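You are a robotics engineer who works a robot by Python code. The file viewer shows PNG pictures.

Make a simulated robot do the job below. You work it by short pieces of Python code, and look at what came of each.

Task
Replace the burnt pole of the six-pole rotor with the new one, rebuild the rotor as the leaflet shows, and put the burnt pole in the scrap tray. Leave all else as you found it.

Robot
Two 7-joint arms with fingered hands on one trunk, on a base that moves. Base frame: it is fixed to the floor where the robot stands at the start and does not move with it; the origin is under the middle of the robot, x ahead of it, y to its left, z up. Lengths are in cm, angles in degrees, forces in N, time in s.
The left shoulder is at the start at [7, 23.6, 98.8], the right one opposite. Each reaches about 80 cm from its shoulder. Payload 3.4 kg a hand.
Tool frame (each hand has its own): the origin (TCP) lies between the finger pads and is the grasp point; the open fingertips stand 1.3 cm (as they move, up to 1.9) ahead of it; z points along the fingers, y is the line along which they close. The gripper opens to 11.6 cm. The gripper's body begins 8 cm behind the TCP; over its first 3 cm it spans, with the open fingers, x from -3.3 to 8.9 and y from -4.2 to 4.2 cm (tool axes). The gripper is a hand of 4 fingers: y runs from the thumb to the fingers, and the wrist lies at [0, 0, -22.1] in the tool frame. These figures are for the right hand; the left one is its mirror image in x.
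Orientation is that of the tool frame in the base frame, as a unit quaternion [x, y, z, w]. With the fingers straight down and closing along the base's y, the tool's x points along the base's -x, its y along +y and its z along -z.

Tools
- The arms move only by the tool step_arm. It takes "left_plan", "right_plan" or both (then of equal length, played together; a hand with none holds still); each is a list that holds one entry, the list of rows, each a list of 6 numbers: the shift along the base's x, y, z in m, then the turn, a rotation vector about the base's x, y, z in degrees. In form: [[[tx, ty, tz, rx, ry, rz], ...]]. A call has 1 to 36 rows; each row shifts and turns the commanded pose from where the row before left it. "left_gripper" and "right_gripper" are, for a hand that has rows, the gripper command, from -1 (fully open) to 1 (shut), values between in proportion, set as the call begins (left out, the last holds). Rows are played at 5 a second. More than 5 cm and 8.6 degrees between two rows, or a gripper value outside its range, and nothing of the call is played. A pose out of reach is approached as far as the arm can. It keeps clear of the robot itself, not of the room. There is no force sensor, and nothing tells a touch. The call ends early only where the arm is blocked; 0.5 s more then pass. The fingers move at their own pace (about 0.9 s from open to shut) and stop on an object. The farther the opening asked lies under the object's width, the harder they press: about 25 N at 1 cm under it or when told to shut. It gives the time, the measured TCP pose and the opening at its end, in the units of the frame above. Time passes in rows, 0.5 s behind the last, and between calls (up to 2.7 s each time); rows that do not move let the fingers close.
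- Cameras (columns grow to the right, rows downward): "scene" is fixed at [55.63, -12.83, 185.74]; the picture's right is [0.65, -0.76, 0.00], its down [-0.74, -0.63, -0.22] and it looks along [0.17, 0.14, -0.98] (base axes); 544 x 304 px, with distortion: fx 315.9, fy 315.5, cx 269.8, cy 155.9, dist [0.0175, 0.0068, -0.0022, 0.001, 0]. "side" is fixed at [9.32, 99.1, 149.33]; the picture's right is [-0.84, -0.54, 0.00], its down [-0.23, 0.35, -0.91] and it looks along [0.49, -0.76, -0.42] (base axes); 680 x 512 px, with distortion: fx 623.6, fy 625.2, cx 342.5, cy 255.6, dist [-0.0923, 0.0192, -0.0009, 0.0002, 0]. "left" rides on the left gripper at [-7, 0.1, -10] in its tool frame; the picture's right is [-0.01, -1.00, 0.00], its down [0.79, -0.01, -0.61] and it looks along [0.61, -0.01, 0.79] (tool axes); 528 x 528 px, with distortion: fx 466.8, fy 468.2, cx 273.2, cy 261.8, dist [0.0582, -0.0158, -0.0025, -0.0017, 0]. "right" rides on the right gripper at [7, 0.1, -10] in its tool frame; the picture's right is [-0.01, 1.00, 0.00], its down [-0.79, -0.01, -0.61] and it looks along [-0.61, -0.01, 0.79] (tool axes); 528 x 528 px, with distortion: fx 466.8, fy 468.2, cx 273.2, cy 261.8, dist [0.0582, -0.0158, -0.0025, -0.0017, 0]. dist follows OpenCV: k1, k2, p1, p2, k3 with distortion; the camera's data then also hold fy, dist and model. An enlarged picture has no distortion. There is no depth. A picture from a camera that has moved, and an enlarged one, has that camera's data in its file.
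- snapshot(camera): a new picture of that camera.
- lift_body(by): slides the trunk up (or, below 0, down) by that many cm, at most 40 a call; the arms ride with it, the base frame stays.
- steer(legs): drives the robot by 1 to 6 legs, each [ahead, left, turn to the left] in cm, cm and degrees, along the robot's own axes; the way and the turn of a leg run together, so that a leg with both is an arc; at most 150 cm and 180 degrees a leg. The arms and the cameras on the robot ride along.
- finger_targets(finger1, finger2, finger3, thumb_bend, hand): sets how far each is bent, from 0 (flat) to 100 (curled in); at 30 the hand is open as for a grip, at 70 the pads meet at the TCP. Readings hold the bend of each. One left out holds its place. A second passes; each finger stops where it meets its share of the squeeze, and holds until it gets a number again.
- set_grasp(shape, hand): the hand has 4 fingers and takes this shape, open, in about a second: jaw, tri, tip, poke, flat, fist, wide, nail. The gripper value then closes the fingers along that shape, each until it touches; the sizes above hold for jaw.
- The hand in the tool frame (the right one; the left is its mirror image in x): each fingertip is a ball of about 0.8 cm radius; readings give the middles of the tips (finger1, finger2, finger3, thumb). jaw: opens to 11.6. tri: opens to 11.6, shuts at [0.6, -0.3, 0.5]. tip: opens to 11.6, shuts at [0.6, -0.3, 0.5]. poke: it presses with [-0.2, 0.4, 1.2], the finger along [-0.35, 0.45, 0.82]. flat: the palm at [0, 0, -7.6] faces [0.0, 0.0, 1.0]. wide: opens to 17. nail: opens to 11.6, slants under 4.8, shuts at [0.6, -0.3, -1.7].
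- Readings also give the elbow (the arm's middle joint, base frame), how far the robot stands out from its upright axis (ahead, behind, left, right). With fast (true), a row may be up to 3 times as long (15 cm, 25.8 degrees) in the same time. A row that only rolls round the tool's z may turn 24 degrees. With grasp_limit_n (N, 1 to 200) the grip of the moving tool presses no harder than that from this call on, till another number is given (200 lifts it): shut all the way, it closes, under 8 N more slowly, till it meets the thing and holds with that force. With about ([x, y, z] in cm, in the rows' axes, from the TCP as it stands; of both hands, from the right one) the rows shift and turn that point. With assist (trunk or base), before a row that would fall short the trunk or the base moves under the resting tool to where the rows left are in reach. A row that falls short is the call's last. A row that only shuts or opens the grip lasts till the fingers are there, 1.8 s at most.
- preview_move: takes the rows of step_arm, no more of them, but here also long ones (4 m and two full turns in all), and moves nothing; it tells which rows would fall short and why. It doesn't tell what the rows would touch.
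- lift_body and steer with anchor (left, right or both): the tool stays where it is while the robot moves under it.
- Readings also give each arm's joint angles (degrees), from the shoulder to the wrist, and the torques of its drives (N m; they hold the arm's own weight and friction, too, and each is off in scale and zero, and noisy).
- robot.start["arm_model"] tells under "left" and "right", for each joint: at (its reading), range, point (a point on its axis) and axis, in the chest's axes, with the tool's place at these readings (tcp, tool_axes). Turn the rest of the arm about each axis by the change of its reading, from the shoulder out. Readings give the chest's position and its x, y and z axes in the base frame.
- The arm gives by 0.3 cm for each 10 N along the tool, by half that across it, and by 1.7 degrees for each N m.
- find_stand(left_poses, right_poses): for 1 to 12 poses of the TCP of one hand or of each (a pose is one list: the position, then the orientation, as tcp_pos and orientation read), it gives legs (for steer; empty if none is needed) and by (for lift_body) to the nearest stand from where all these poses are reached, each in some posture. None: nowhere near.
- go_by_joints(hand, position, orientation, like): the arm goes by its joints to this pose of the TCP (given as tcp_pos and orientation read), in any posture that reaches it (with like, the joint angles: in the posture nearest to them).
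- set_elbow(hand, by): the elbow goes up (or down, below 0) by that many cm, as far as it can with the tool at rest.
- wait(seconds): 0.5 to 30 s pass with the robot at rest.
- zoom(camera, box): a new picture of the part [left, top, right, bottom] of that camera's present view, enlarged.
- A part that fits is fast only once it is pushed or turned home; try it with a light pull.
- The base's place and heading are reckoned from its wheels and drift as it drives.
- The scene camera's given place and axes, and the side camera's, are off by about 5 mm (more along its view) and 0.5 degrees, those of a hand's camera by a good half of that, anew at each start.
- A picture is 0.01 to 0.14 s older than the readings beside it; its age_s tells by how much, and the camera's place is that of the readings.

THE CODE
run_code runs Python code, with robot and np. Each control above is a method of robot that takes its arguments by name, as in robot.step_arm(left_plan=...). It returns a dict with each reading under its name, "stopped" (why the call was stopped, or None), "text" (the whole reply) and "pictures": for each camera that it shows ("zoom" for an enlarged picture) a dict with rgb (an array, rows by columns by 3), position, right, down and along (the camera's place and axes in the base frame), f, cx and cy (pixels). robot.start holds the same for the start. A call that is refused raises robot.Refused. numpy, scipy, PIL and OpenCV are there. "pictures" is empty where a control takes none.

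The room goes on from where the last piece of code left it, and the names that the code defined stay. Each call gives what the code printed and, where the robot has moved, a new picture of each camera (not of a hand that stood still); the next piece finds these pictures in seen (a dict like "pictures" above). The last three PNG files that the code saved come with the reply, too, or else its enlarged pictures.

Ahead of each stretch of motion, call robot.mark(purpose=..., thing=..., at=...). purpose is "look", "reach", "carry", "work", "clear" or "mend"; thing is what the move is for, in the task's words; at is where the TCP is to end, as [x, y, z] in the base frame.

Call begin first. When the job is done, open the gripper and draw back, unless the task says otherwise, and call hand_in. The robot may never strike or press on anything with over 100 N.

Request:
begin()

```text
The code runs in /workdir/runs/start0.
time: 0.0
left_tcp_pos: [54.51, 19.85, 107.71]
left_orientation: [-0.001, 1.0, 0.001, 0.0]
left_gripper_width: 11.57
left_shape: jaw
left_bend: [30.0, 30.0, 30.0, 30.0]
left_fingertips: [[-1.9, 6.63, 0.53], [1.82, 6.64, 0.55], [1.85, -6.6, 0.51], [-1.93, -6.67, 0.48]]
left_joint angles: [130.4, 13.5, -112.4, 35.6, -57.4, 115.1, -68.5]
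left_joint torques: [12.75, -0.41, 1.56, -4.41, 0.08, -0.2, -0.15]
left_elbow: [28.32, 27.56, 115.69]
right_tcp_pos: [35.64, -20.36, 110.1]
right_orientation: [-0.001, 1.0, 0.0, -0.001]
right_gripper_width: 11.59
right_shape: jaw
right_bend: [30.0, 30.0, 30.0, 30.0]
right_fingertips: [[1.94, 6.6, 0.48], [-1.91, 6.57, 0.5], [-1.8, -6.6, 0.49], [1.9, -6.62, 0.47]]
right_joint angles: [-13.4, 141.8, 53.4, 92.6, 145.1, -108.0, -46.2]
right_joint torques: [7.12, 2.44, 3.27, -4.39, 0.05, 0.02, -0.02]
right_elbow: [13.89, -38.84, 120.56]
trunk travel left (down, up): [-49.4, 44.6]
robot x, y, heading: [0.13, -0.02, 0.2]
stands out: [64.1, 26.3, 34.5, 46.5]
chest position: [0.26, 0.04, 98.65]
chest axes: [[1.0, 0.0, -0.0025], [0.0, 1.0, 0.0003], [0.0025, -0.0003, 1.0]]
at 0 s; pictures: scene, right, left, side
```

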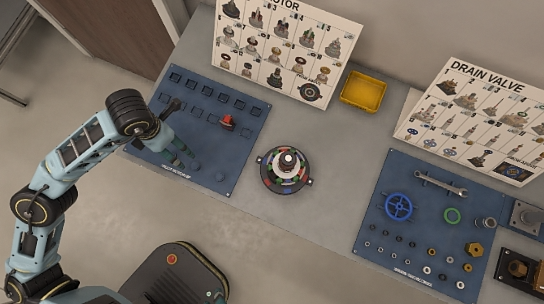

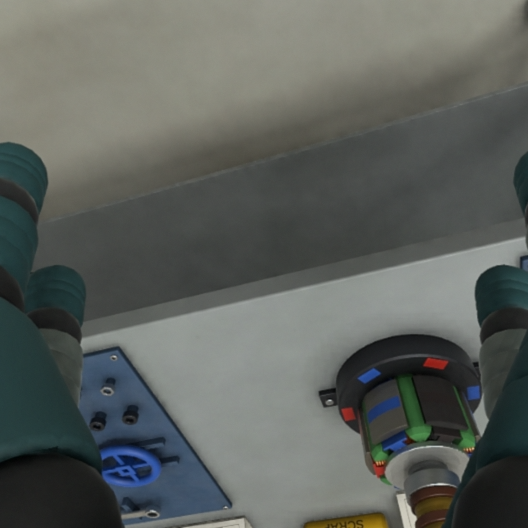

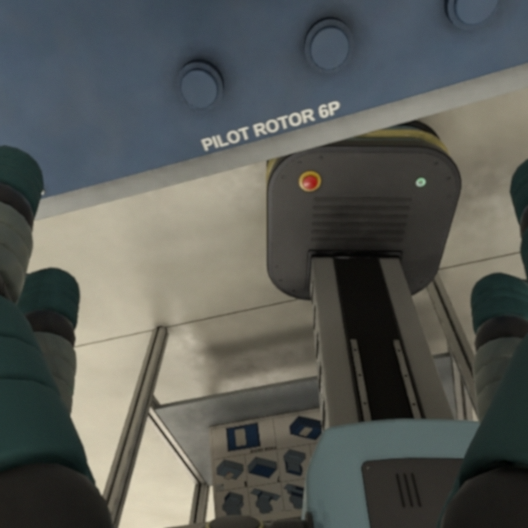

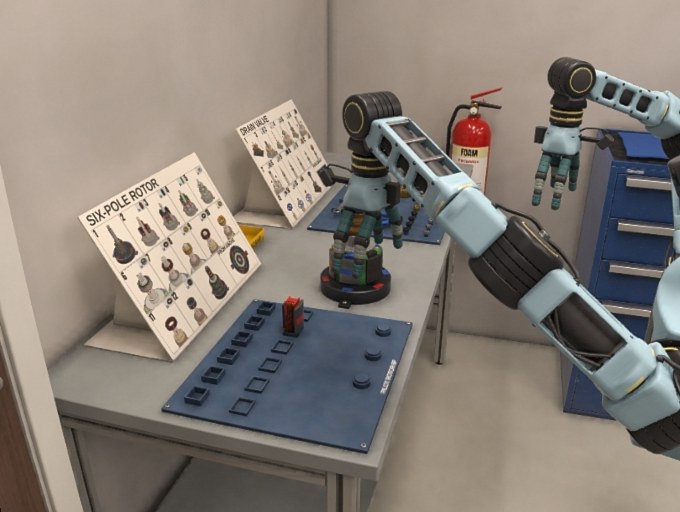

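```python
from PIL import Image
def Z(cam, box, name=None):
    r = robot.zoom(camera=cam, box=box)
    p = r['pictures']['zoom']
    if name: Image.fromarray(p['rgb']).save(name)
    return p
p=Z('side',[70,140,270,370],'a.png'); print(p['rgb'].shape, {k:v for k,v in p.items() if k!='rgb'})
p=Z('scene',[205,0,370,115],'b.png'); print(p['rgb'].shape)
p=Z('scene',[250,135,320,205],'c.png')
print(robot.start.keys())
print(robot.start['arm_model'])
```

```text
(513, 680, 3) {'position': array([  9.32,  99.1 , 149.33]), 'right': array([-0.8419, -0.5396,  0.    ]), 'down': array([-0.2267,  0.3537, -0.9075]), 'along': array([ 0.4897, -0.764 , -0.4201]), 'f': 1365.9, 'cx': 724.2, 'cy': 257.5, 'age_s': 0.042}
(307, 544, 3)
dict_keys(['stopped', 'text', 'time', 'left_tcp_pos', 'left_orientation', 'left_gripper_width', 'left_shape', 'left_bend', 'left_fingertips', 'left_joint angles', 'left_joint torques', 'left_elbow', 'right_tcp_pos', 'right_orientation', 'right_gripper_width', 'right_shape', 'right_bend', 'right_fingertips', 'right_joint angles', 'right_joint torques', 'right_elbow', 'trunk travel left (down, up)', 'robot x, y, heading', 'stands out', 'chest position', 'chest axes', 'pictures', 'arm_model'])
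{'left': {'at': [130.44, 13.55, -112.41, 35.59, -57.38, 115.12, -68.46], 'range': [[-66.0, 170.0], [-23.0, 147.0], [-147.0, 147.0], [2.0, 144.0], [-164.0, 164.0], [-115.0, 115.0], [-172.0, 172.0]], 'point': [[6.75, 16.95, 0.02], [6.75, 23.64, 0.02], [12.81, 25.56, 5.21], [28.12, 27.48, 16.89], [36.56, 26.73, 22.45], [53.9, 19.88, 31.28], [53.92, 19.88, 25.78]], 'axis': [[0.0, -1.0, 0.0003], [-0.6506, 0.0002, 0.7594], [-0.7383, -0.2345, -0.6324], [0.5337, 0.3703, -0.7603], [-0.8404, 0.3324, -0.428], [0.367, 0.9302, 0.0017], [-0.0043, -0.0001, 1.0]], 'slides': [False, False, False, False, False, False, False], 'tcp': [54.0, 19.88, 9.14], 'tool_axes': [[-1.0, -0.0001, -0.0043], [-0.0001, 1.0, 0.0001], [0.0043, 0.0001, -1.0]]}, 'right': {'at': [-13.38, 141.81, 53.44, 92.64, 145.05, -107.98, -46.18], 'range': [[-66.0, 170.0], [-23.0, 147.0], [-147.0, 147.0], [2.0, 144.0], [-164.0, 164.0], [-115.0, 115.0], [-172.0, 172.0]], 'point': [[6.75, -16.89, 0.03], [6.75, -23.58, 0.03], [8.23, -28.65, 6.31], [13.66, -38.67, 21.96], [20.91, -33.96, 27.22], [35.04, -20.35, 33.64], [35.06, -20.35, 28.14]], 'axis': [[0.0, -1.0, 0.0003], [-0.9734, 0.0001, 0.2289], [0.1799, -0.6181, 0.7653], [-0.6976, 0.4683, 0.5422], [0.6845, 0.6592, 0.3113], [0.6931, -0.7209, 0.0026], [0.0038, 0.0, -1.0]], 'slides': [False, False, False, False, False, False, False], 'tcp': [35.12, -20.35, 11.5], 'tool_axes': [[-1.0, -0.0009, -0.0038], [-0.0009, 1.0, 0.0], [0.0038, 0.0, -1.0]]}}
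at 0 s; pictures: a.png, b.png, c.png
```

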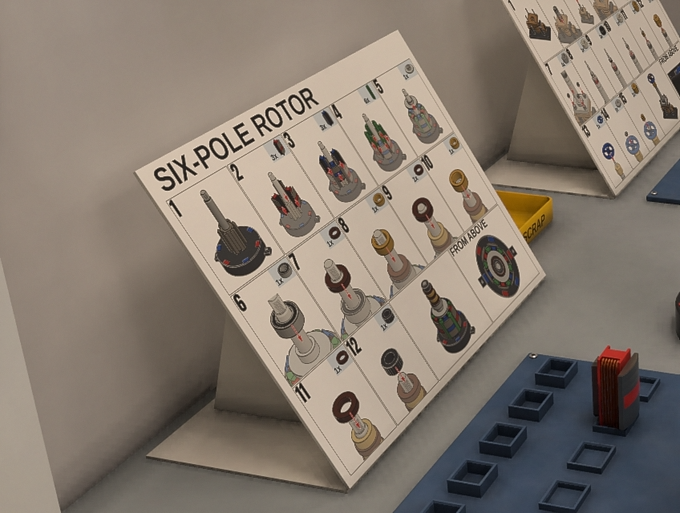

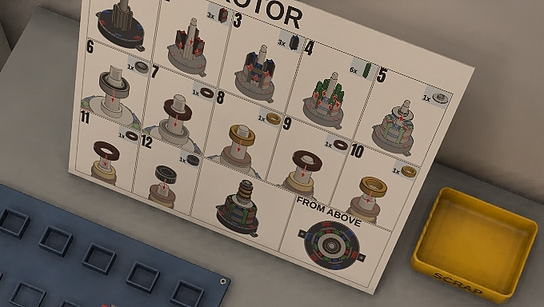

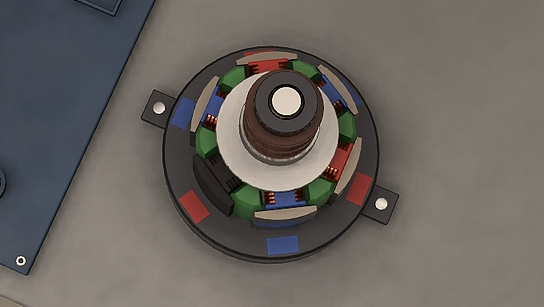

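```python
p=Z('scene',[215,0,295,45],'a.png')
p=Z('scene',[270,12,360,62],'b.png')
p=Z('scene',[210,22,295,72],'c.png')
```

```text
at 0 s; pictures: a.png, b.png, c.png
```

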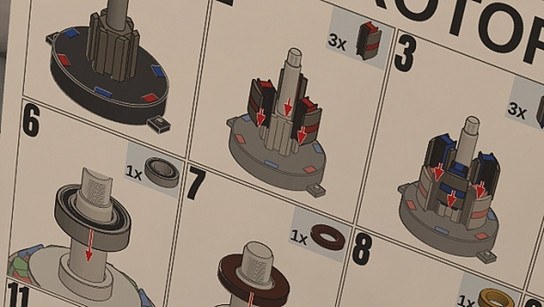

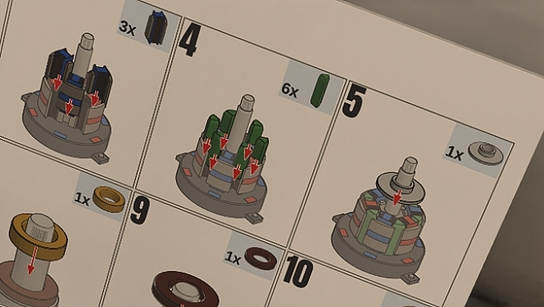

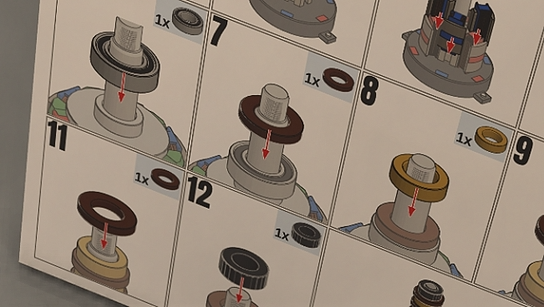

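```python
p=Z('scene',[255,45,345,95],'a.png')
p=Z('scene',[255,65,345,115],'b.png')
p=Z('scene',[205,45,295,95],'c.png')
```

```text
at 0 s; pictures: a.png, b.png, c.png
```

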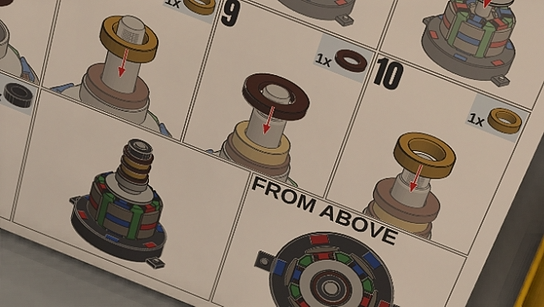

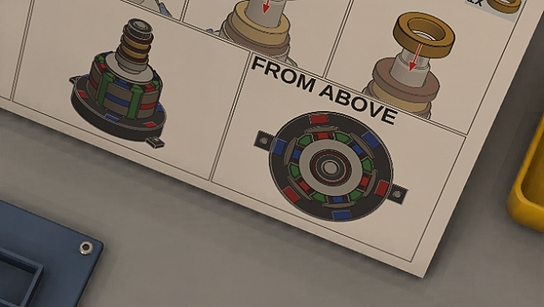

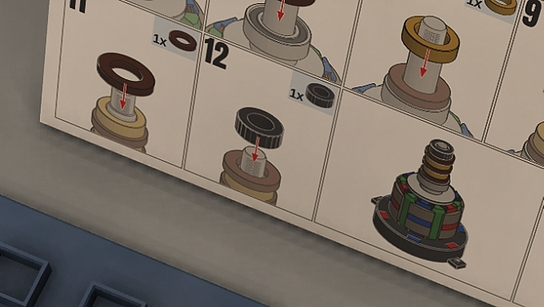

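```python
p=Z('side',[90,190,203,275],'a.png')
p=Z('side',[145,160,258,245],'b.png')
p=Z('side',[110,245,223,345],'c.png')
```

```text
at 0 s; pictures: a.png, b.png, c.png
```

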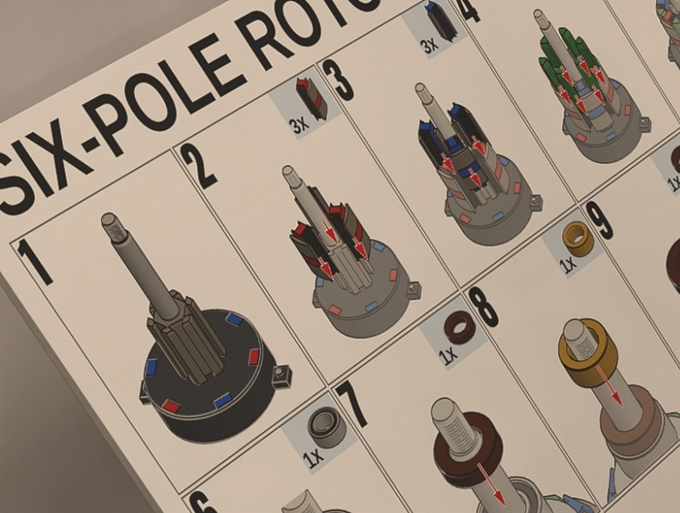

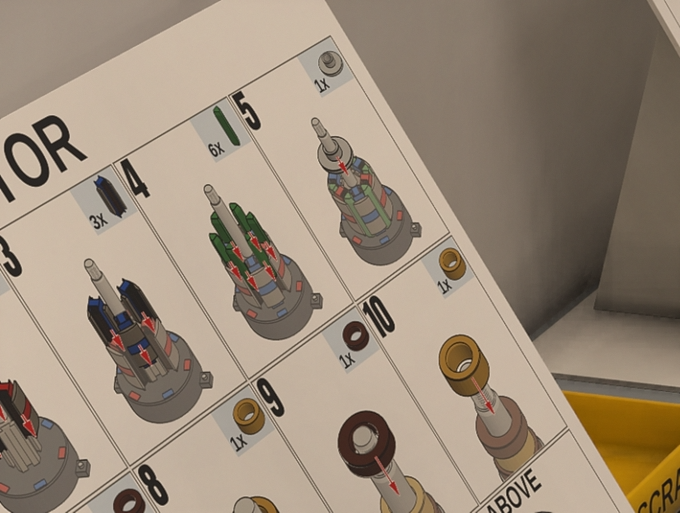

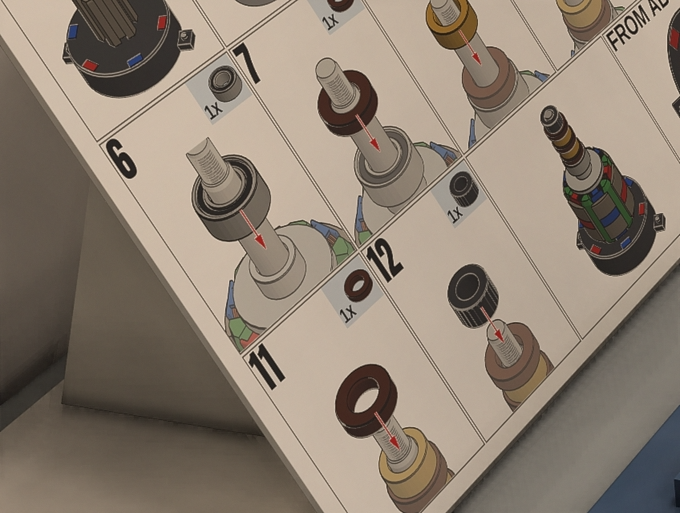

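```python
p=Z('scene',[120,50,290,205],'a.png')
p=Z('side',[150,270,430,460],'b.png')
p=Z('right',[315,330,515,528],'c.png')
```

```text
at 0 s; pictures: a.png, b.png, c.png
```

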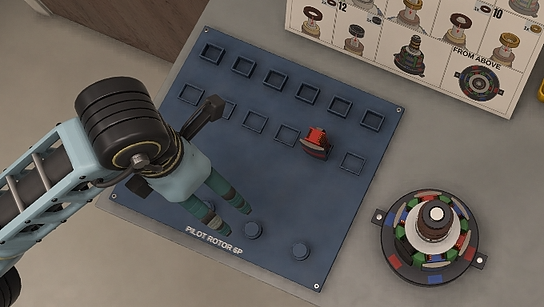

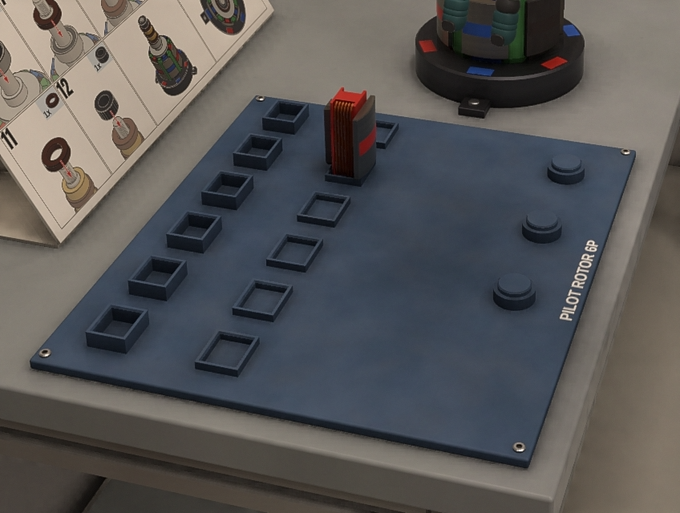

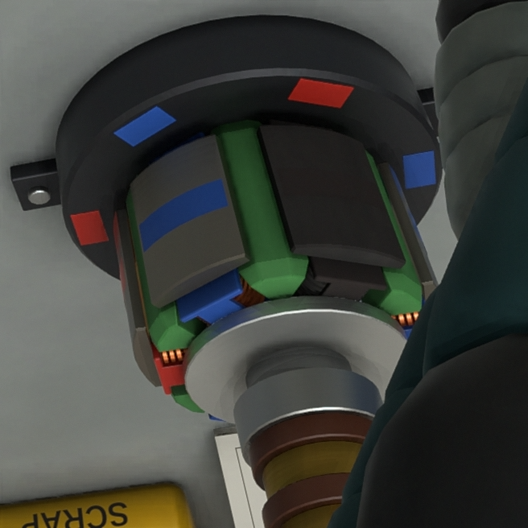

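```python
p=Z('side',[240,275,353,360],'a.png')
p=Z('side',[300,220,413,315],'b.png')
p=Z('scene',[185,95,275,146],'c.png')
```

```text
at 0 s; pictures: a.png, b.png, c.png
```

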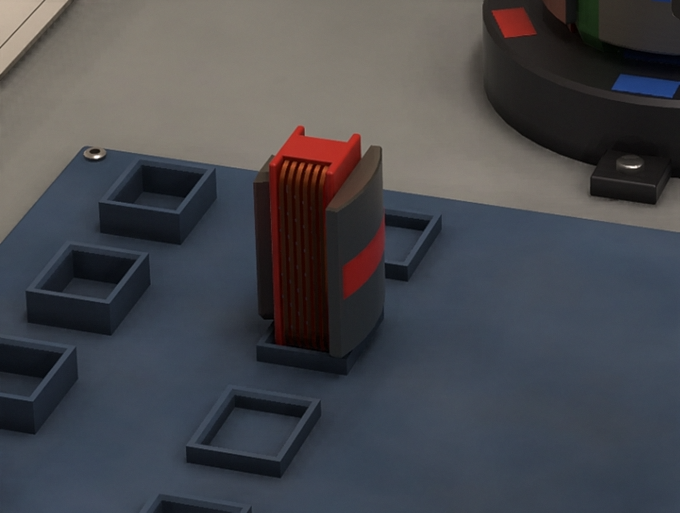

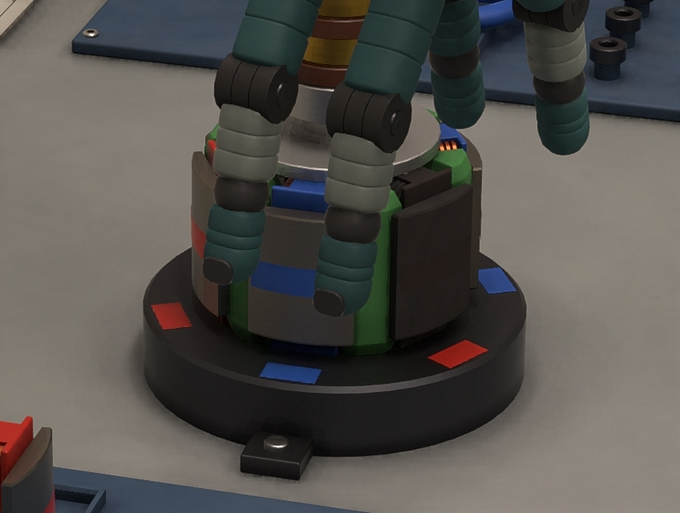

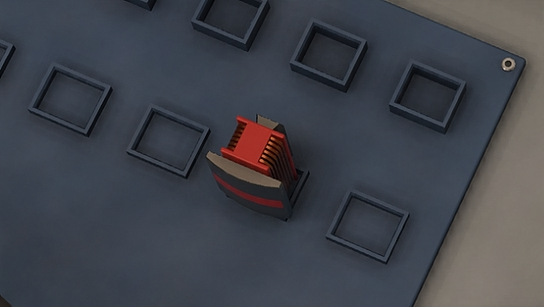

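```python
import cv2
from scipy.spatial.transform import Rotation as R
for k,v in robot.start['pictures'].items(): print(k,{a:b for a,b in v.items() if a!='rgb'})
def ray(p,u,v):
    if 'dist' in p and p['dist'] is not None:
        K=np.array([[p['f'],0,p['cx']],[0,p.get('fy',p['f']),p['cy']],[0,0,1]])
        x,y=cv2.undistortPoints(np.array([[[u,v]]],float),K,np.array(p['dist'],float))[0,0]
    else:
        x=(u-p['cx'])/p['f']; y=(v-p['cy'])/p.get('fy',p['f'])
    d=np.array(p['along'])+x*np.array(p['right'])+y*np.array(p['down'])
    return np.array(p['position'],float), d/np.linalg.norm(d)
def proj(p,X):
    X=np.atleast_2d(X)-np.array(p['position'])
    c=np.stack([X@p['right'],X@p['down'],X@p['along']],1)
    K=np.array([[p['f'],0,p['cx']],[0,p.get('fy',p['f']),p['cy']],[0,0,1]])
    d=np.array(p['dist'],float) if p.get('dist') is not None else np.zeros(5)
    return cv2.projectPoints(c,np.zeros(3),np.zeros(3),K,d)[0][:,0]
def tri(*obs):
    A=np.zeros((3,3));b=np.zeros(3);rs=[]
    for p,u,v in obs:
        o,d=ray(p,u,v);M=np.eye(3)-np.outer(d,d);A+=M;b+=M@o;rs.append((o,M))
    X=np.linalg.solve(A,b)
    return X.round(2),[round(float(np.linalg.norm(M@(X-o))),2) for o,M in rs]
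def onz(p,u,v,z):
    o,d=ray(p,u,v);return (o+d*(z-o[2])/d[2]).round(2)
sc_mat=Z('scene',[120,50,290,205]); si_mat=Z('side',[150,270,430,460]); ri0=Z('right',[315,330,515,528])
sc_rot=Z('scene',[250,135,320,205]); si_rot=Z('side',[300,220,413,315]); si_pole=Z('side',[240,275,353,360]); sc_pole=Z('scene',[185,95,275,146])
print('mat screw far right',tri((sc_mat,399,110),(si_mat,260,98)))
print('mat screw near right',tri((sc_mat,316.5,286),(si_mat,626,151)))
print('mat screw far left',tri((sc_mat,208,28.5),(si_mat,44,353)))
print('mat screw near left',tri((sc_mat,114,196),(si_mat,519,447)))
print('rotor screw left',tri((sc_rot,159,108),(si_rot,275,442)))
print('rotor screw right',tri((sc_rot,381,204),(ri0,38,196)))
print('red mark',tri((sc_rot,193,206),(ri0,321,93),(si_rot,458,354)))
print('blue mark',tri((sc_rot,283,245),(ri0,145,126),(si_rot,497,281)))
print('blue mark2',tri((sc_rot,183,113),(ri0,419,169),(si_rot,291,373)))
print('pegs',tri((sc_mat,300,250),(si_mat,566,163)),tri((sc_mat,252,229),(si_mat,542,220)))
```

```text
scene {'position': array([ 55.63, -12.83, 185.74]), 'right': array([ 0.6467, -0.7628,  0.    ]), 'down': array([-0.7446, -0.6313, -0.2168]), 'along': array([ 0.1654,  0.1402, -0.9762]), 'f': 315.9, 'cx': 269.8, 'cy': 155.9, 'fy': 315.5, 'dist': array([ 0.0175,  0.0068, -0.0022,  0.001 ,  0.    ]), 'model': 'radial', 'age_s': 0.045}
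right {'position': array([ 28.62, -20.42, 119.99]), 'right': array([ 0.0072,  1.    , -0.    ]), 'down': array([ 0.796 , -0.0058,  0.6052]), 'along': array([ 0.6052, -0.0044, -0.7961]), 'f': 466.8, 'cx': 273.2, 'cy': 261.8, 'fy': 468.2, 'dist': array([ 0.0582, -0.0158, -0.0025, -0.0017,  0.    ]), 'model': 'radial', 'age_s': 0.027}
left {'position': array([ 61.58,  19.95, 117.56]), 'right': array([ 0.0097, -1.    , -0.0013]), 'down': array([-0.7936, -0.0084,  0.6084]), 'along': array([-0.6084, -0.0049, -0.7936]), 'f': 466.8, 'cx': 273.2, 'cy': 261.8, 'fy': 468.2, 'dist': array([ 0.0582, -0.0158, -0.0025, -0.0017,  0.    ]), 'model': 'radial', 'age_s': 0.034}
side {'position': array([  9.32,  99.1 , 149.33]), 'right': array([-0.8419, -0.5396,  0.    ]), 'down': array([-0.2267,  0.3537, -0.9075]), 'along': array([ 0.4897, -0.764 , -0.4201]), 'f': 623.6, 'cx': 342.5, 'cy': 255.6, 'fy': 625.2, 'dist': array([-0.0923,  0.0192, -0.0009,  0.0002,  0.    ]), 'model': 'radial', 'age_s': 0.042}
mat screw far right (array([85.78, 12.9 , 86.24]), [0.34, 0.34])
mat screw near right (array([54.79,  3.66, 86.33]), [0.35, 0.35])
mat screw far left (array([75.48, 47.65, 86.45]), [0.05, 0.05])
mat screw near left (array([44.26, 38.48, 86.64]), [0.25, 0.25])
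rotor screw left (array([69.68,  3.42, 86.31]), [0.4, 0.4])
rotor screw right (array([ 74.33, -13.95,  86.6 ]), [0.34, 0.34])
red mark (array([65.77, -3.74, 88.12]), [0.56, 0.43, 0.38])
blue mark (array([ 67.7 , -10.31,  88.09]), [0.48, 0.37, 0.36])
blue mark2 (array([70.43,  1.18, 88.13]), [0.55, 0.43, 0.36])
pegs (array([57.31,  9.31, 87.26]), [0.31, 0.31]) (array([54.84, 17.42, 87.31]), [0.29, 0.29])
at 0 s; pictures: 024_zoom.png, 025_zoom.png, 026_zoom.png
```

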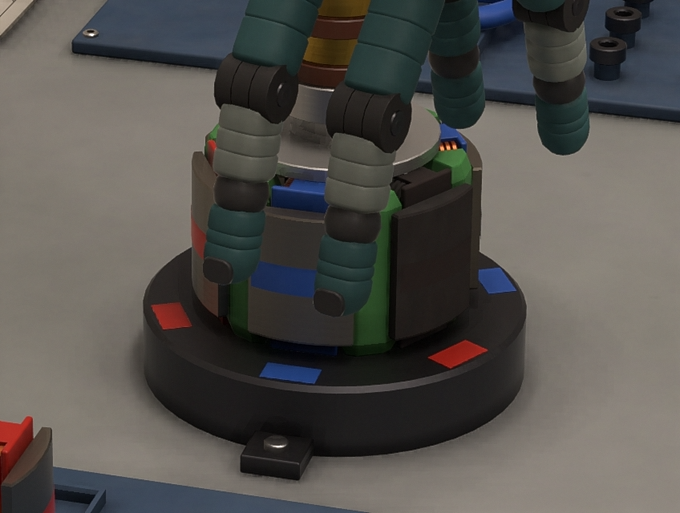

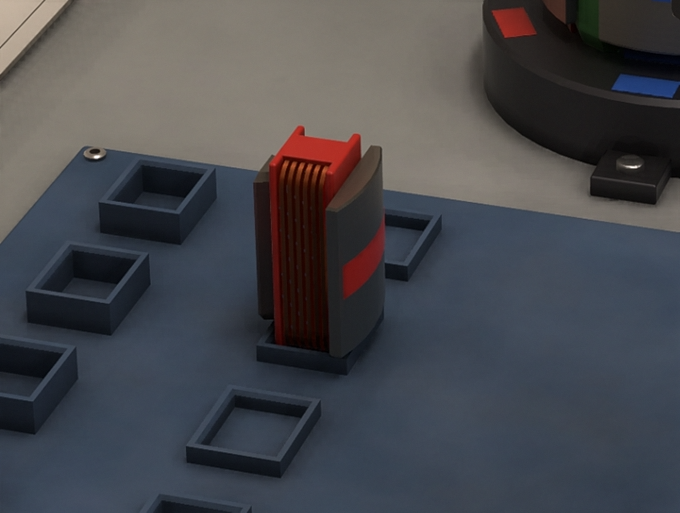

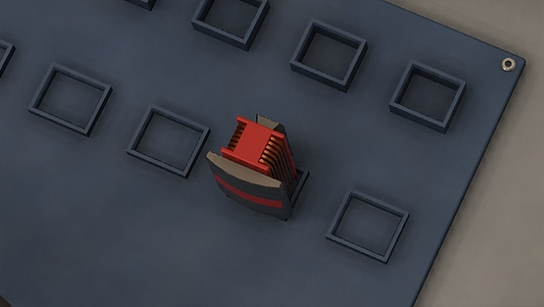

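```python
S0=robot.start['pictures']
a=Z('side',[0,330,680,512],'a.png')
b=Z('scene',[100,130,400,304],'b.png')
c=Z('left',[230,80,528,378],'c.png')
th=np.radians(16.7); e1=np.array([np.cos(th),np.sin(th),0]); e2=np.array([-np.sin(th),np.cos(th),0])
def T(X): return np.array([X@e1,X@e2,X[2]]).round(1)
print('edge',T(onz(S0['scene'],230,205,85.5)),T(onz(S0['scene'],400,281,85.5)),T(onz(S0['right'],300,285,85.5)))
print('tray',onz(S0['scene'],364,91,87),T(onz(S0['scene'],364,91,87)))
for z in (100,102,104,106,108): print(z,onz(sc_rot,286,101,z))
print('base centre',onz(sc_rot,271,152,88.1))
print('estop',tri((S0['scene'],171,259),(S0['left'],310,181)))
```

```text
edge [ 50.5 -14.2  85.5] [ 50.5 -70.1  85.5] [ 50.  -33.9  85.5]
tray [109.65  -8.28  87.  ] [102.6 -39.4  87. ]
100 [ 72.98  -4.81 100.  ]
102 [ 72.58  -5.   102.  ]
104 [ 72.17  -5.19 104.  ]
106 [ 71.77  -5.37 106.  ]
108 [ 71.36  -5.56 108.  ]
base centre [71.82 -5.26 88.1 ]
estop (array([14.31, 12.38, 28.77]), [0.85, 0.85])
at 0 s; pictures: a.png, b.png, c.png
```

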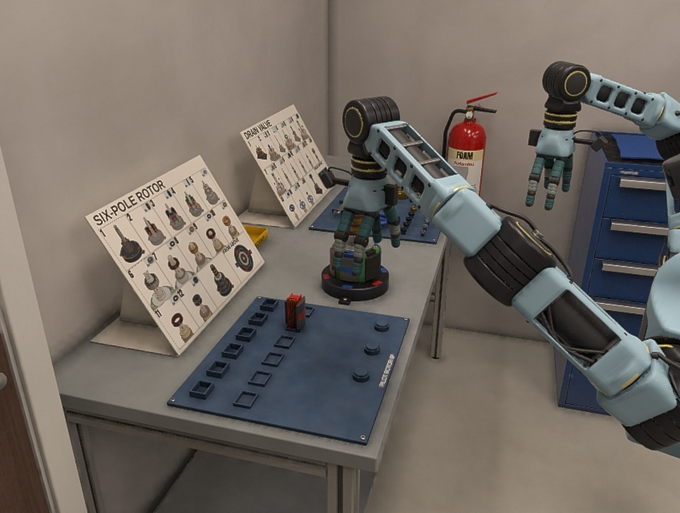

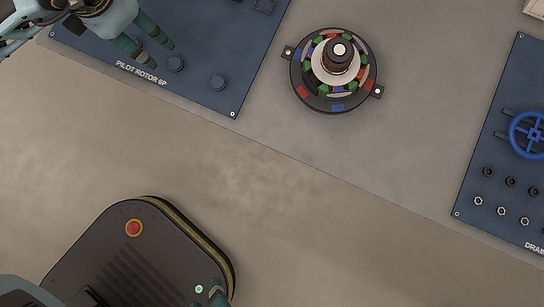

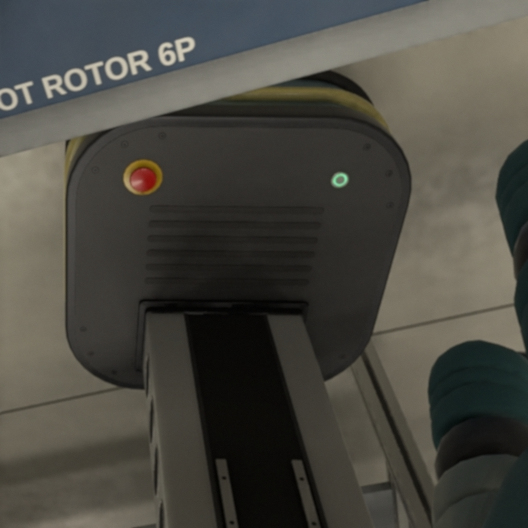

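```python
for z in (0,15,25,35,45): print(z,T(onz(S0['right'],300,152,z)),T(onz(S0['right'],60,218,z)),T(onz(S0['right'],510,90,z)), ' side corner',T(onz(S0['side'],196,456,z)))
print('table corners',T(onz(S0['side'],378,466,85.5)),T(onz(S0['side'],57,397,85.5)))
print('base front',onz(S0['scene'],213,268,18),onz(S0['scene'],213,268,25),onz(S0['scene'],200,254,18))
print('tray corners',[T(onz(S0['scene'],u,v,88.5)) for u,v in ((352,70),(387,83),(375,110),(340,97))])
AM=robot.start['arm_model']
def fk(q,side='right',full=False):
    m=AM[side];Rm=np.eye(3);t=np.zeros(3);pts=[]
    for i in range(7):
        a=np.array(m['axis'][i]);p=np.array(m['point'][i])
        pts.append(Rm@p+t)
        Ri=R.from_rotvec(a*np.radians(q[i]-m['at'][i])).as_matrix()
        t=t+Rm@(p-Ri@p);Rm=Rm@Ri
    P=Rm@np.array(m['tcp'])+t;Rt=Rm@np.array(m['tool_axes']).T
    return (P,Rt,pts) if full else (P,Rt)
P,Rt,pts=fk(AM['right']['at'],full=True)
print([np.linalg.norm(pts[3]-pts[1]),np.linalg.norm(pts[5]-pts[3])])
for e in (2,10,20):
    q=list(AM['right']['at']);q[3]=e;_,_,pts=fk(q,full=True);print(e,np.linalg.norm(pts[5]-pts[1]))
a=Z('side',[150,400,400,512],'a.png')
b=Z('scene',[330,60,400,120],'b.png')
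```

```text
0 [ 75.  -36.6   0. ] [  74.5 -110.5    0. ] [75.1 17.4  0. ]  side corner [129.5 -48.7   0. ]
15 [ 68.3 -35.5  15. ] [  67.9 -100.1   15. ] [68.4 11.8 15. ]  side corner [120.2 -34.5  15. ]
25 [ 63.9 -34.8  25. ] [ 63.5 -93.2  25. ] [63.9  8.  25. ]  side corner [114.1 -25.1  25. ]
35 [ 59.4 -34.   35. ] [ 59.1 -86.4  35. ] [59.5  4.3 35. ]  side corner [107.9 -15.7  35. ]
45 [ 55.  -33.3  45. ] [ 54.7 -79.5  45. ] [55.   0.5 45. ]  side corner [101.7  -6.2  45. ]
table corners [51.  26.5 85.5] [105.6  26.5  85.5]
base front [21.32 -4.38 18.  ] [22.75 -4.74 25.  ] [22.03  5.23 18.  ]
tray corners [array([107.3, -33. ,  88.5]), array([107.5, -45.2,  88.5]), array([ 97. , -44.8,  88.5]), array([ 96.7, -32.8,  88.5])]
[np.float64(27.50238353306855), np.float64(30.48194875660019)]
2 57.79069469488114
10 57.980136744004525
20 57.82081138053282
at 0 s; pictures: a.png, b.png
```

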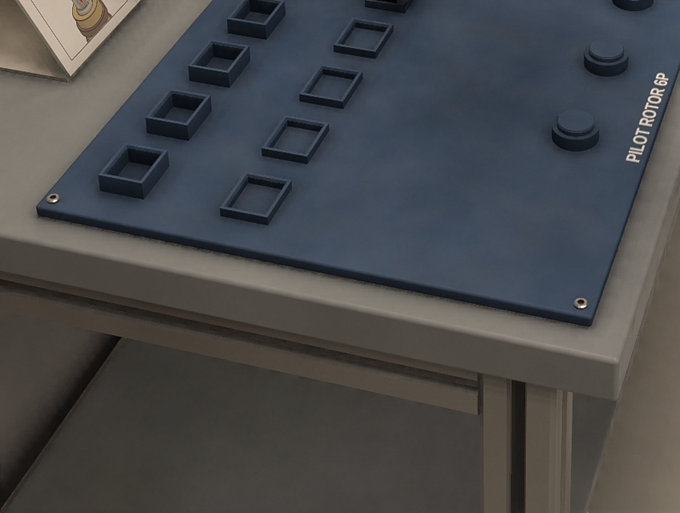

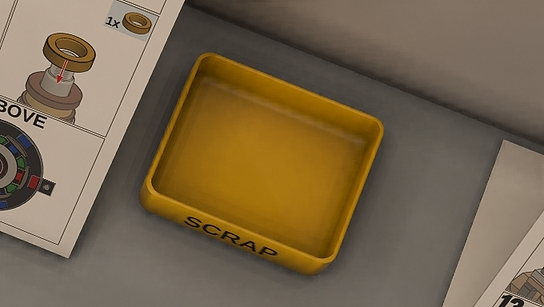

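```python
for z in (0,15,25,35,45,60): print(z,T(onz(a,617,402,z)),T(onz(a,586,510,z)),T(onz(S0['right'],300,152,z)))
from scipy.optimize import least_squares
def ik(P,Rt,q0,side='right',w=0.002):
    m=AM[side];rg=np.array(m['range']);q0=np.clip(np.array(q0,float),rg[:,0]+1,rg[:,1]-1)
    def f(q):
        p,r=fk(q,side);return np.r_[p-P,R.from_matrix(r@Rt.T).as_rotvec()*30,w*(q-q0)]
    s=least_squares(f,q0,bounds=(rg[:,0],rg[:,1]));return s.x.round(0),round(float(np.linalg.norm(s.fun[:6])),2)
DOWN=np.diag([-1.,1,-1])
def ori(yaw=0,tilt=0):
    # yaw about base z; tilt>0: fingers point forward (hand leans toward its camera side)
    return R.from_euler('z',yaw,degrees=True).as_matrix()@R.from_euler('y',-tilt,degrees=True).as_matrix()@DOWN
print(ori(0,30)[:,2])
for b1,b2,cz in ((28,-4,122),(28,-4,128)):
    print('stand',b1,b2,cz); q=AM['right']['at']
    for n,(x,y,z,yaw,t) in dict(top=(67.5,-25.7,112,0,0),plate=(67.5,-25.7,97,0,0),peg1=(57.6,-7.5,88,0,0),peg3=(57.6,9.5,88,0,0),peg3h=(57.6,9.5,110,0,0),pole=(74,0,92,0,25),wedge=(82,-8,93,0,25),tray=(101,-38,93,-10,25),tray2=(101,-38,93,-10,40)).items():
        q,e=ik(np.array([x-b1,y-b2,z-cz]),ori(yaw,t),q);print(n,q,e)
```

```text
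0 [ 67.9 -54.7   0. ] [ 67.6 -38.2   0. ] [ 75.  -36.6   0. ]
15 [ 64.8 -39.9  15. ] [ 64.6 -25.1  15. ] [ 68.3 -35.5  15. ]
25 [ 62.8 -30.1  25. ] [ 62.5 -16.3  25. ] [ 63.9 -34.8  25. ]
35 [ 60.7 -20.2  35. ] [60.5 -7.6 35. ] [ 59.4 -34.   35. ]
45 [ 58.7 -10.4  45. ] [58.5  1.1 45. ] [ 55.  -33.3  45. ]
60 [55.6  4.4 60. ] [55.5 14.2 60. ] [ 48.3 -32.2  60. ]
[ 0.5        0.        -0.8660254]
stand 28 -4 122
top [-27. 132.  41. 117. 126. -78. -42.] 0.0
plate [-44. 135.  32. 122. 108. -57. -34.] 0.0
peg1 [-66. 147.  49. 135.  85. -50.   7.] 7.09
peg3 [-66. 147.  58. 135.  90. -45.   7.] 20.04
peg3h [-66. 147.  89. 128. 112. -70.   5.] 15.45
pole [-66. 147.  56. 125.  66. -51.   8.] 12.41
wedge [-66. 147.  52. 112.  71. -48.  -4.] 8.11
tray [-66. 147.  29.  69. 115. -31. -56.] 7.23
tray2 [-66. 147.  26.  75.  82. -20. -24.] 5.22
stand 28 -4 128
top [-33. 132.  37. 121. 119. -70. -39.] 0.0
plate [-54. 139.  30. 120. 100. -49. -29.] 0.0
peg1 [-66. 147.  40. 135.  77. -42.   8.] 10.3
peg3 [-66. 147.  50. 135.  83. -40.   8.] 22.68
peg3h [-66. 147.  80. 131. 106. -63.   5.] 15.86
pole [-66. 147.  48. 125.  60. -45.  12.] 15.09
wedge [-66. 147.  45. 114.  65. -41.   1.] 10.93
tray [-66. 147.  23.  74. 112. -23. -50.] 10.17
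tray2 [-66. 147.  20.  79.  66. -15.  -5.] 8.79
at 0 s; pictures: none, as the robot has not moved
```

```python
def oriL(yaw=0,tilt=0):
    # left hand, camera on the near side at yaw 0; tilt>0: fingers point forward
    return R.from_euler('z',yaw,degrees=True).as_matrix()@R.from_euler('y',-tilt,degrees=True).as_matrix()@np.diag([1.,-1,-1])
def ikm(P,Rt,q0,side='left'):
    m=AM[side];rg=np.array(m['range']);mid=rg.mean(1);h=(rg[:,1]-rg[:,0])/2
    q0=np.clip(np.array(q0,float),rg[:,0]+1,rg[:,1]-1)
    def f(q):
        p,r=fk(q,side);return np.r_[p-P,R.from_matrix(r@Rt.T).as_rotvec()*30,0.05*((q-mid)/h)**3]
    s=least_squares(f,q0,bounds=(rg[:,0],rg[:,1]));return s.x.round(0),round(float(np.linalg.norm(s.fun[:6])),2),fk(s.x,side,True)[2][3].round(0)
for b1,b2,cz in ((28,-42,120),(28,-42,128),(28,-48,124)):
    print('stand',b1,b2,cz); q=list(AM['left']['at']); q[6]=110
    for n,(x,y,z,yaw,t) in dict(top=(67.5,-25.7,112,0,0),plate=(67.5,-25.7,97,0,0),peg1=(57.6,-7.5,88,0,0),peg3=(57.6,9.5,88,0,0),mid=(66,9.5,88,0,0),pole=(74,0,92,0,25),burnt=(64,-23.8,95,-30,25),wedge=(82,-8,93,0,25),tray=(101,-38,93,-15,25),tray2=(101,-38,93,-15,40)).items():
        q,e,el=ikm(np.array([x-b1,y-b2,z-cz]),oriL(yaw,t),q);print(n,q,e,el)
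```

```text
stand 28 -42 120
top [ 128.   48. -107.  114.  -62.   91.  152.] 0.0 [23. 42. 12.]
plate [  99.   52. -101.  121.  -87.   84.  159.] 0.0 [26. 43.  2.]
peg1 [  12.  102.  -39.  136. -101.   63.  133.] 0.0 [ 8. 51.  4.]
peg3 [ 23. 112. -58. 111. -80.  53.  93.] 0.0 [ 5. 50.  8.]
mid [ -2.  94. -19.  96. -88.  69.  95.] 0.0 [ 9. 51.  1.]
pole [  19.   94.  -36.  115. -106.   51.  120.] 0.0 [ 9. 51.  1.]
burnt [  -0.   18.   -6.  144. -151.  115.   88.] 1.45 [ 10.  32. -26.]
wedge [  63.   70.  -70.  105. -115.   66.  127.] 0.0 [18. 48. -5.]
tray [  82.  -11.  -87.   11. -100.   57.   98.] 1.85 [33. 16. -3.]
tray2 [  80.    6.  -92.   43. -116.   45.  122.] 0.0 [34. 24. -5.]
stand 28 -42 128
top [ 115.   50. -106.  119.  -74.   86.  156.] 0.0 [25. 43.  8.]
plate [  76.   51.  -92.  118. -103.   83.  158.] 0.0 [26. 43. -5.]
peg1 [  12.   89.  -50.  127. -116.   62.  134.] 0.0 [ 9. 51. -2.]
peg3 [  7. 102. -52. 104. -87.  44.  96.] 0.0 [ 8. 51.  4.]
mid [ 34.  84. -61.  88. -95.  63.  94.] 0.0 [11. 51. -4.]
pole [  13.   84.  -38.  108. -118.   46.  121.] 0.0 [10. 51. -4.]
burnt [  13.   69.  -43.  141. -139.   68.  125.] 0.0 [ 11.  48. -11.]
wedge [  48.   65.  -65.   99. -124.   59.  127.] 0.0 [18. 47. -8.]
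tray [  74.  -10.  -83.   11. -107.   49.   99.] 3.16 [32. 16. -7.]
tray2 [  71.   -5.  -93.   21. -110.   34.  111.] 0.0 [32. 18. -9.]
stand 28 -48 124
top [ 119.   61. -103.  119.  -72.   94.  147.] 0.0 [21. 46.  7.]
plate [ 84.  63. -93. 122. -97.  85. 149.] 0.0 [22. 47. -2.]
peg1 [  14.  103.  -50.  126. -101.   54.  122.] 0.0 [ 7. 51.  4.]
peg3 [ 12. 106. -55.  95. -74.  49.  80.] 0.0 [ 7. 51.  6.]
mid [ 36.  86. -58.  79. -89.  68.  82.] 0.0 [11. 51. -3.]
pole [  15.   93.  -39.  103. -100.   42.  107.] 0.0 [ 9. 51.  0.]
burnt [  25.   92.  -48.  144. -121.   53.  121.] 0.0 [ 9. 51. -0.]
wedge [  55.   73.  -67.   97. -112.   57.  117.] 0.0 [16. 49. -5.]
tray [  78.   -5.  -83.   11. -102.   54.   92.] 1.16 [33. 18. -5.]
tray2 [  75.   14.  -90.   47. -117.   40.  118.] 0.0 [33. 28. -7.]
at 0 s; pictures: none, as the robot has not moved
```

```python
print('cabinet',T(onz(S0['side'],563,412,0)),T(onz(S0['side'],610,419,0)),'leg',T(onz(S0['side'],438,363,0)))
robot.mark(purpose='reach',thing='rotor nut',at=[54.5,19.9,129.7])
r=robot.lift_body(by=22); print(r['text'])
si_rot2=Z('side',[300,195,413,315],'a.png')
si_top=Z('side',[305,195,400,266],'b.png')
```

```text
cabinet [   8.5 -106.9    0. ] [  -8.5 -107.     0. ] leg [  58.5 -126.5    0. ]
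time: 3.2
left_tcp_pos: [54.64, 19.78, 129.5]
left_orientation: [-0.001, 1.0, 0.002, -0.001]
left_gripper_width: 11.57
left_shape: jaw
left_bend: [30.0, 30.0, 30.0, 30.0]
left_fingertips: [[-1.9, 6.63, 0.53], [1.82, 6.64, 0.55], [1.85, -6.6, 0.51], [-1.93, -6.67, 0.48]]
left_joint angles: [130.3, 13.0, -112.3, 34.5, -57.6, 115.6, -68.9]
left_joint torques: [13.4, -0.63, 1.77, -4.86, 0.1, -0.11, -0.17]
left_elbow: [28.55, 27.19, 137.3]
right_tcp_pos: [35.68, -20.34, 131.96]
right_orientation: [0.0, 1.0, 0.001, -0.002]
right_gripper_width: 11.59
right_shape: jaw
right_bend: [30.0, 30.0, 30.0, 30.0]
right_fingertips: [[1.94, 6.6, 0.48], [-1.91, 6.57, 0.5], [-1.8, -6.6, 0.49], [1.9, -6.62, 0.47]]
right_joint angles: [-13.4, 142.0, 53.4, 92.2, 145.2, -108.2, -46.4]
right_joint torques: [6.89, 2.99, 3.46, -4.59, 0.1, -0.07, -0.02]
right_elbow: [14.02, -38.41, 142.55]
trunk travel left (down, up): [-71.4, 22.6]
robot x, y, heading: [0.13, -0.02, 0.2]
stands out: [64.2, 26.3, 34.2, 46.4]
chest position: [0.43, -0.01, 120.51]
chest axes: [[1.0, 0.0, -0.0026], [0.0, 1.0, 0.0003], [0.0026, -0.0003, 1.0]]
at 3 s; pictures: scene, right, left, side, a.png, b.png
```

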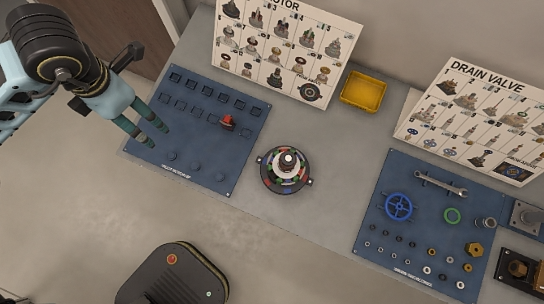

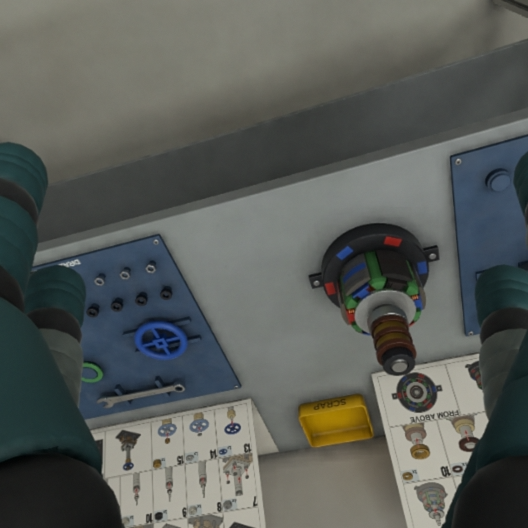

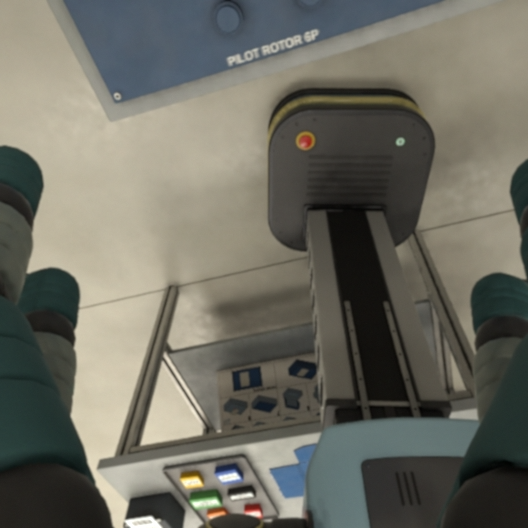

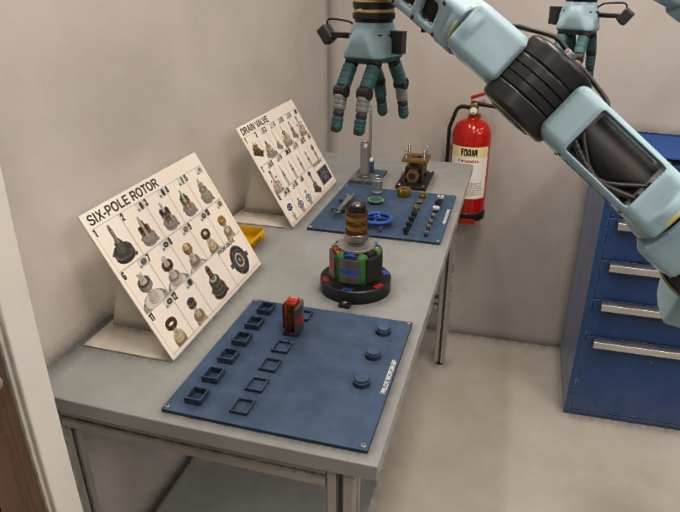

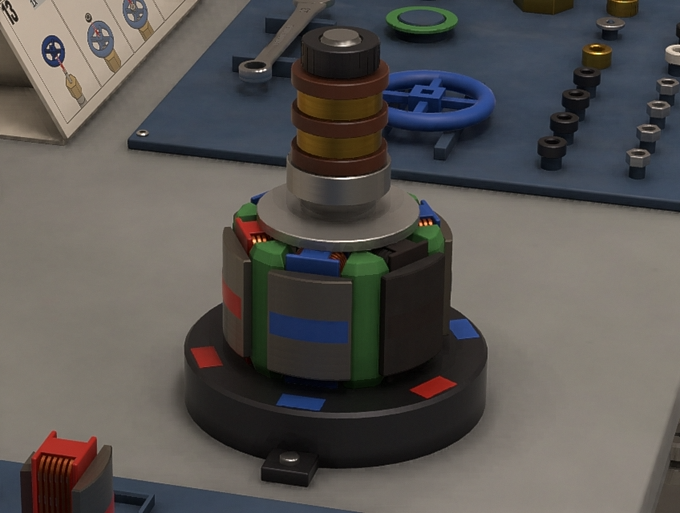

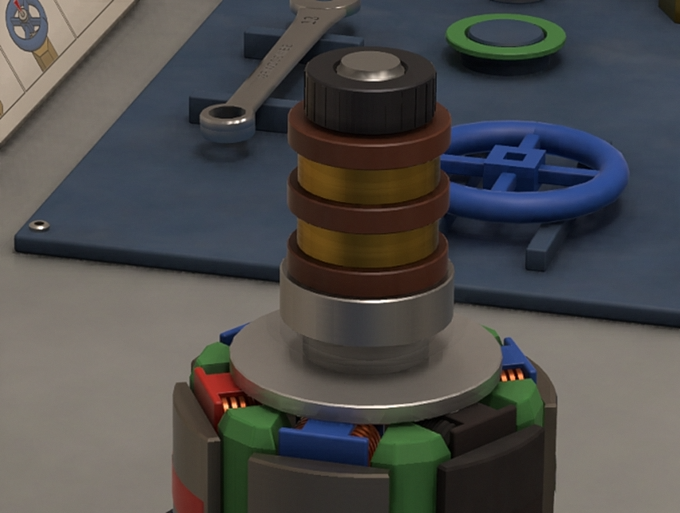

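```python
import pickle
ri1=Z('right',[300,215,460,375],'a.png')
ri1b=Z('right',[335,290,430,385],'b.png')
sc_top=Z('scene',[245,148,336,199],'c.png')
def onaxis(p,u,v,xy):
    o,d=ray(p,u,v);t=((xy-o[:2])@d[:2])/(d[:2]@d[:2]);return o+t*d
C=np.array([72.0,-5.3])
def ringz(p,uL,uR,vfront,C=C):
    # radius from silhouette, z of the front point of a circle
    X=onaxis(p,(uL+uR)/2,vfront,C);dist=(X-p['position'])@p['along']
    o,dL=ray(p,uL,vfront);o,dR=ray(p,uR,vfront)
    rad=np.linalg.norm(X-o)*np.linalg.norm(dL-dR)/2
    h=(o[:2]-C)/np.linalg.norm(o[:2]-C)
    return round(rad,2),round(onaxis(p,(uL+uR)/2,vfront,C+h*rad)[2],2)
for n,uL,uR,v in [('shaft top',342,400,73),('nut top',304,437,93),('nut bot',304,437,135),('br3 top',288,452,143),('br3 bot',288,452,166),('brass2 bot',297,440,202),('br2 top',287,450,211),('br2 bot',287,450,233),('brass1 bot',297,439,268),('br1 top',286,448,277),('br1 bot',286,448,298),('bear top',279,454,304),('bear bot',279,454,347),('neck bot',303,429,373),('plate top',230,502,407),('plate bot',230,502,420)]:
    print(n,ringz(si_top,uL,uR,v))
print('base top',ringz(si_rot2,184,487,419),'bot',ringz(si_rot2,186,486,468))
print('tip',tri((si_top,371,64),(sc_rot,286,101)))
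```

```text
shaft top (np.float64(0.84), np.float64(104.88))
nut top (np.float64(1.93), np.float64(104.67))
nut bot (np.float64(1.94), np.float64(103.39))
br3 top (np.float64(2.39), np.float64(103.32))
br3 bot (np.float64(2.4), np.float64(102.61))
brass2 bot (np.float64(2.1), np.float64(101.38))
br2 top (np.float64(2.4), np.float64(101.22))
br2 bot (np.float64(2.4), np.float64(100.54))
brass1 bot (np.float64(2.1), np.float64(99.32))
br1 top (np.float64(2.4), np.float64(99.16))
br1 bot (np.float64(2.4), np.float64(98.5))
bear top (np.float64(2.6), np.float64(98.39))
bear bot (np.float64(2.61), np.float64(97.03))
neck bot (np.float64(1.88), np.float64(95.88))
plate top (np.float64(4.08), np.float64(95.78))
plate bot (np.float64(4.08), np.float64(95.37))
base top (np.float64(7.82), np.float64(88.05)) bot (np.float64(7.81), np.float64(85.33))
tip (array([ 72.27,  -5.13, 104.78]), [0.28, 0.28])
at 3 s; pictures: a.png, b.png, c.png
```

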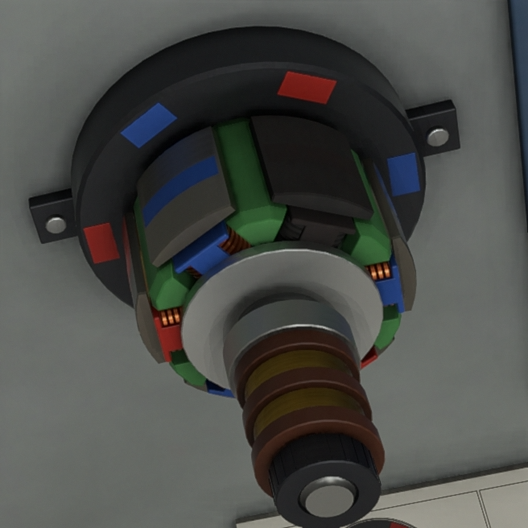

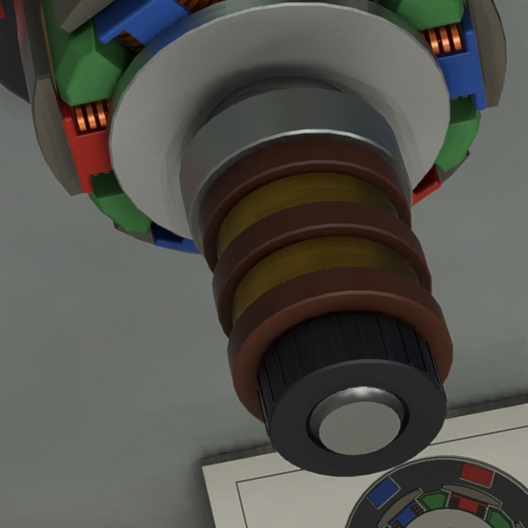

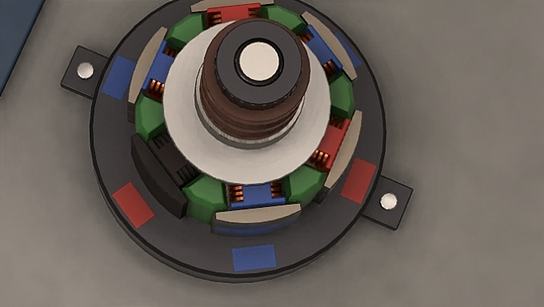

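```python
sc_mat2=Z('scene',[120,50,290,205])
LOG=[]
tgt=26*e1-54*e2; w=np.radians(16.5)
V=np.array([[np.sin(w)/w,-(1-np.cos(w))/w],[(1-np.cos(w))/w,np.sin(w)/w]])
leg=np.linalg.solve(V,tgt[:2]-np.array([0.13,0])); print(tgt,leg)
robot.mark(purpose='reach',thing='rotor nut',at=list((80.5*e1-34.2*e2)[:2].round(1))+[129.5])
r=robot.steer(legs=[[float(leg[0]),float(leg[1]),16.5]]); print(r['text'])
```

```text
[ 40.42085294 -44.25104121   0.        ] [ 33.64032438 -49.74626473]
time: 7.5
left_tcp_pos: [87.69, -11.58, 129.63]
left_orientation: [-0.136, 0.991, 0.001, 0.0]
left_gripper_width: 11.57
left_shape: jaw
left_bend: [30.0, 30.0, 30.0, 30.0]
left_fingertips: [[-1.9, 6.63, 0.53], [1.82, 6.64, 0.55], [1.85, -6.6, 0.51], [-1.93, -6.67, 0.48]]
left_joint angles: [130.4, 12.9, -112.3, 34.2, -57.6, 115.7, -69.1]
left_joint torques: [12.1, -0.97, 1.51, -4.76, 0.06, -0.15, -0.17]
left_elbow: [60.67, -11.56, 137.18]
right_tcp_pos: [80.33, -55.35, 132.24]
right_orientation: [-0.138, 0.99, 0.001, -0.001]
right_gripper_width: 11.59
right_shape: jaw
right_bend: [30.0, 30.0, 30.0, 30.0]
right_fingertips: [[1.94, 6.6, 0.48], [-1.91, 6.57, 0.5], [-1.8, -6.6, 0.49], [1.9, -6.62, 0.47]]
right_joint angles: [-13.3, 142.1, 53.4, 92.2, 145.3, -108.3, -46.3]
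right_joint torques: [6.48, 2.95, 3.42, -4.79, 0.01, 0.03, -0.05]
right_elbow: [64.38, -78.72, 142.49]
trunk travel left (down, up): [-71.2, 22.8]
robot x, y, heading: [40.51, -45.18, 15.7]
stands out: [64.1, 26.3, 34.2, 46.4]
chest position: [40.93, -45.35, 120.41]
chest axes: [[0.9626, 0.2708, -0.0023], [-0.2708, 0.9626, 0.0], [0.0022, 0.0006, 1.0]]
at 7 s; pictures: scene, right, left, side, 039_zoom.png
```

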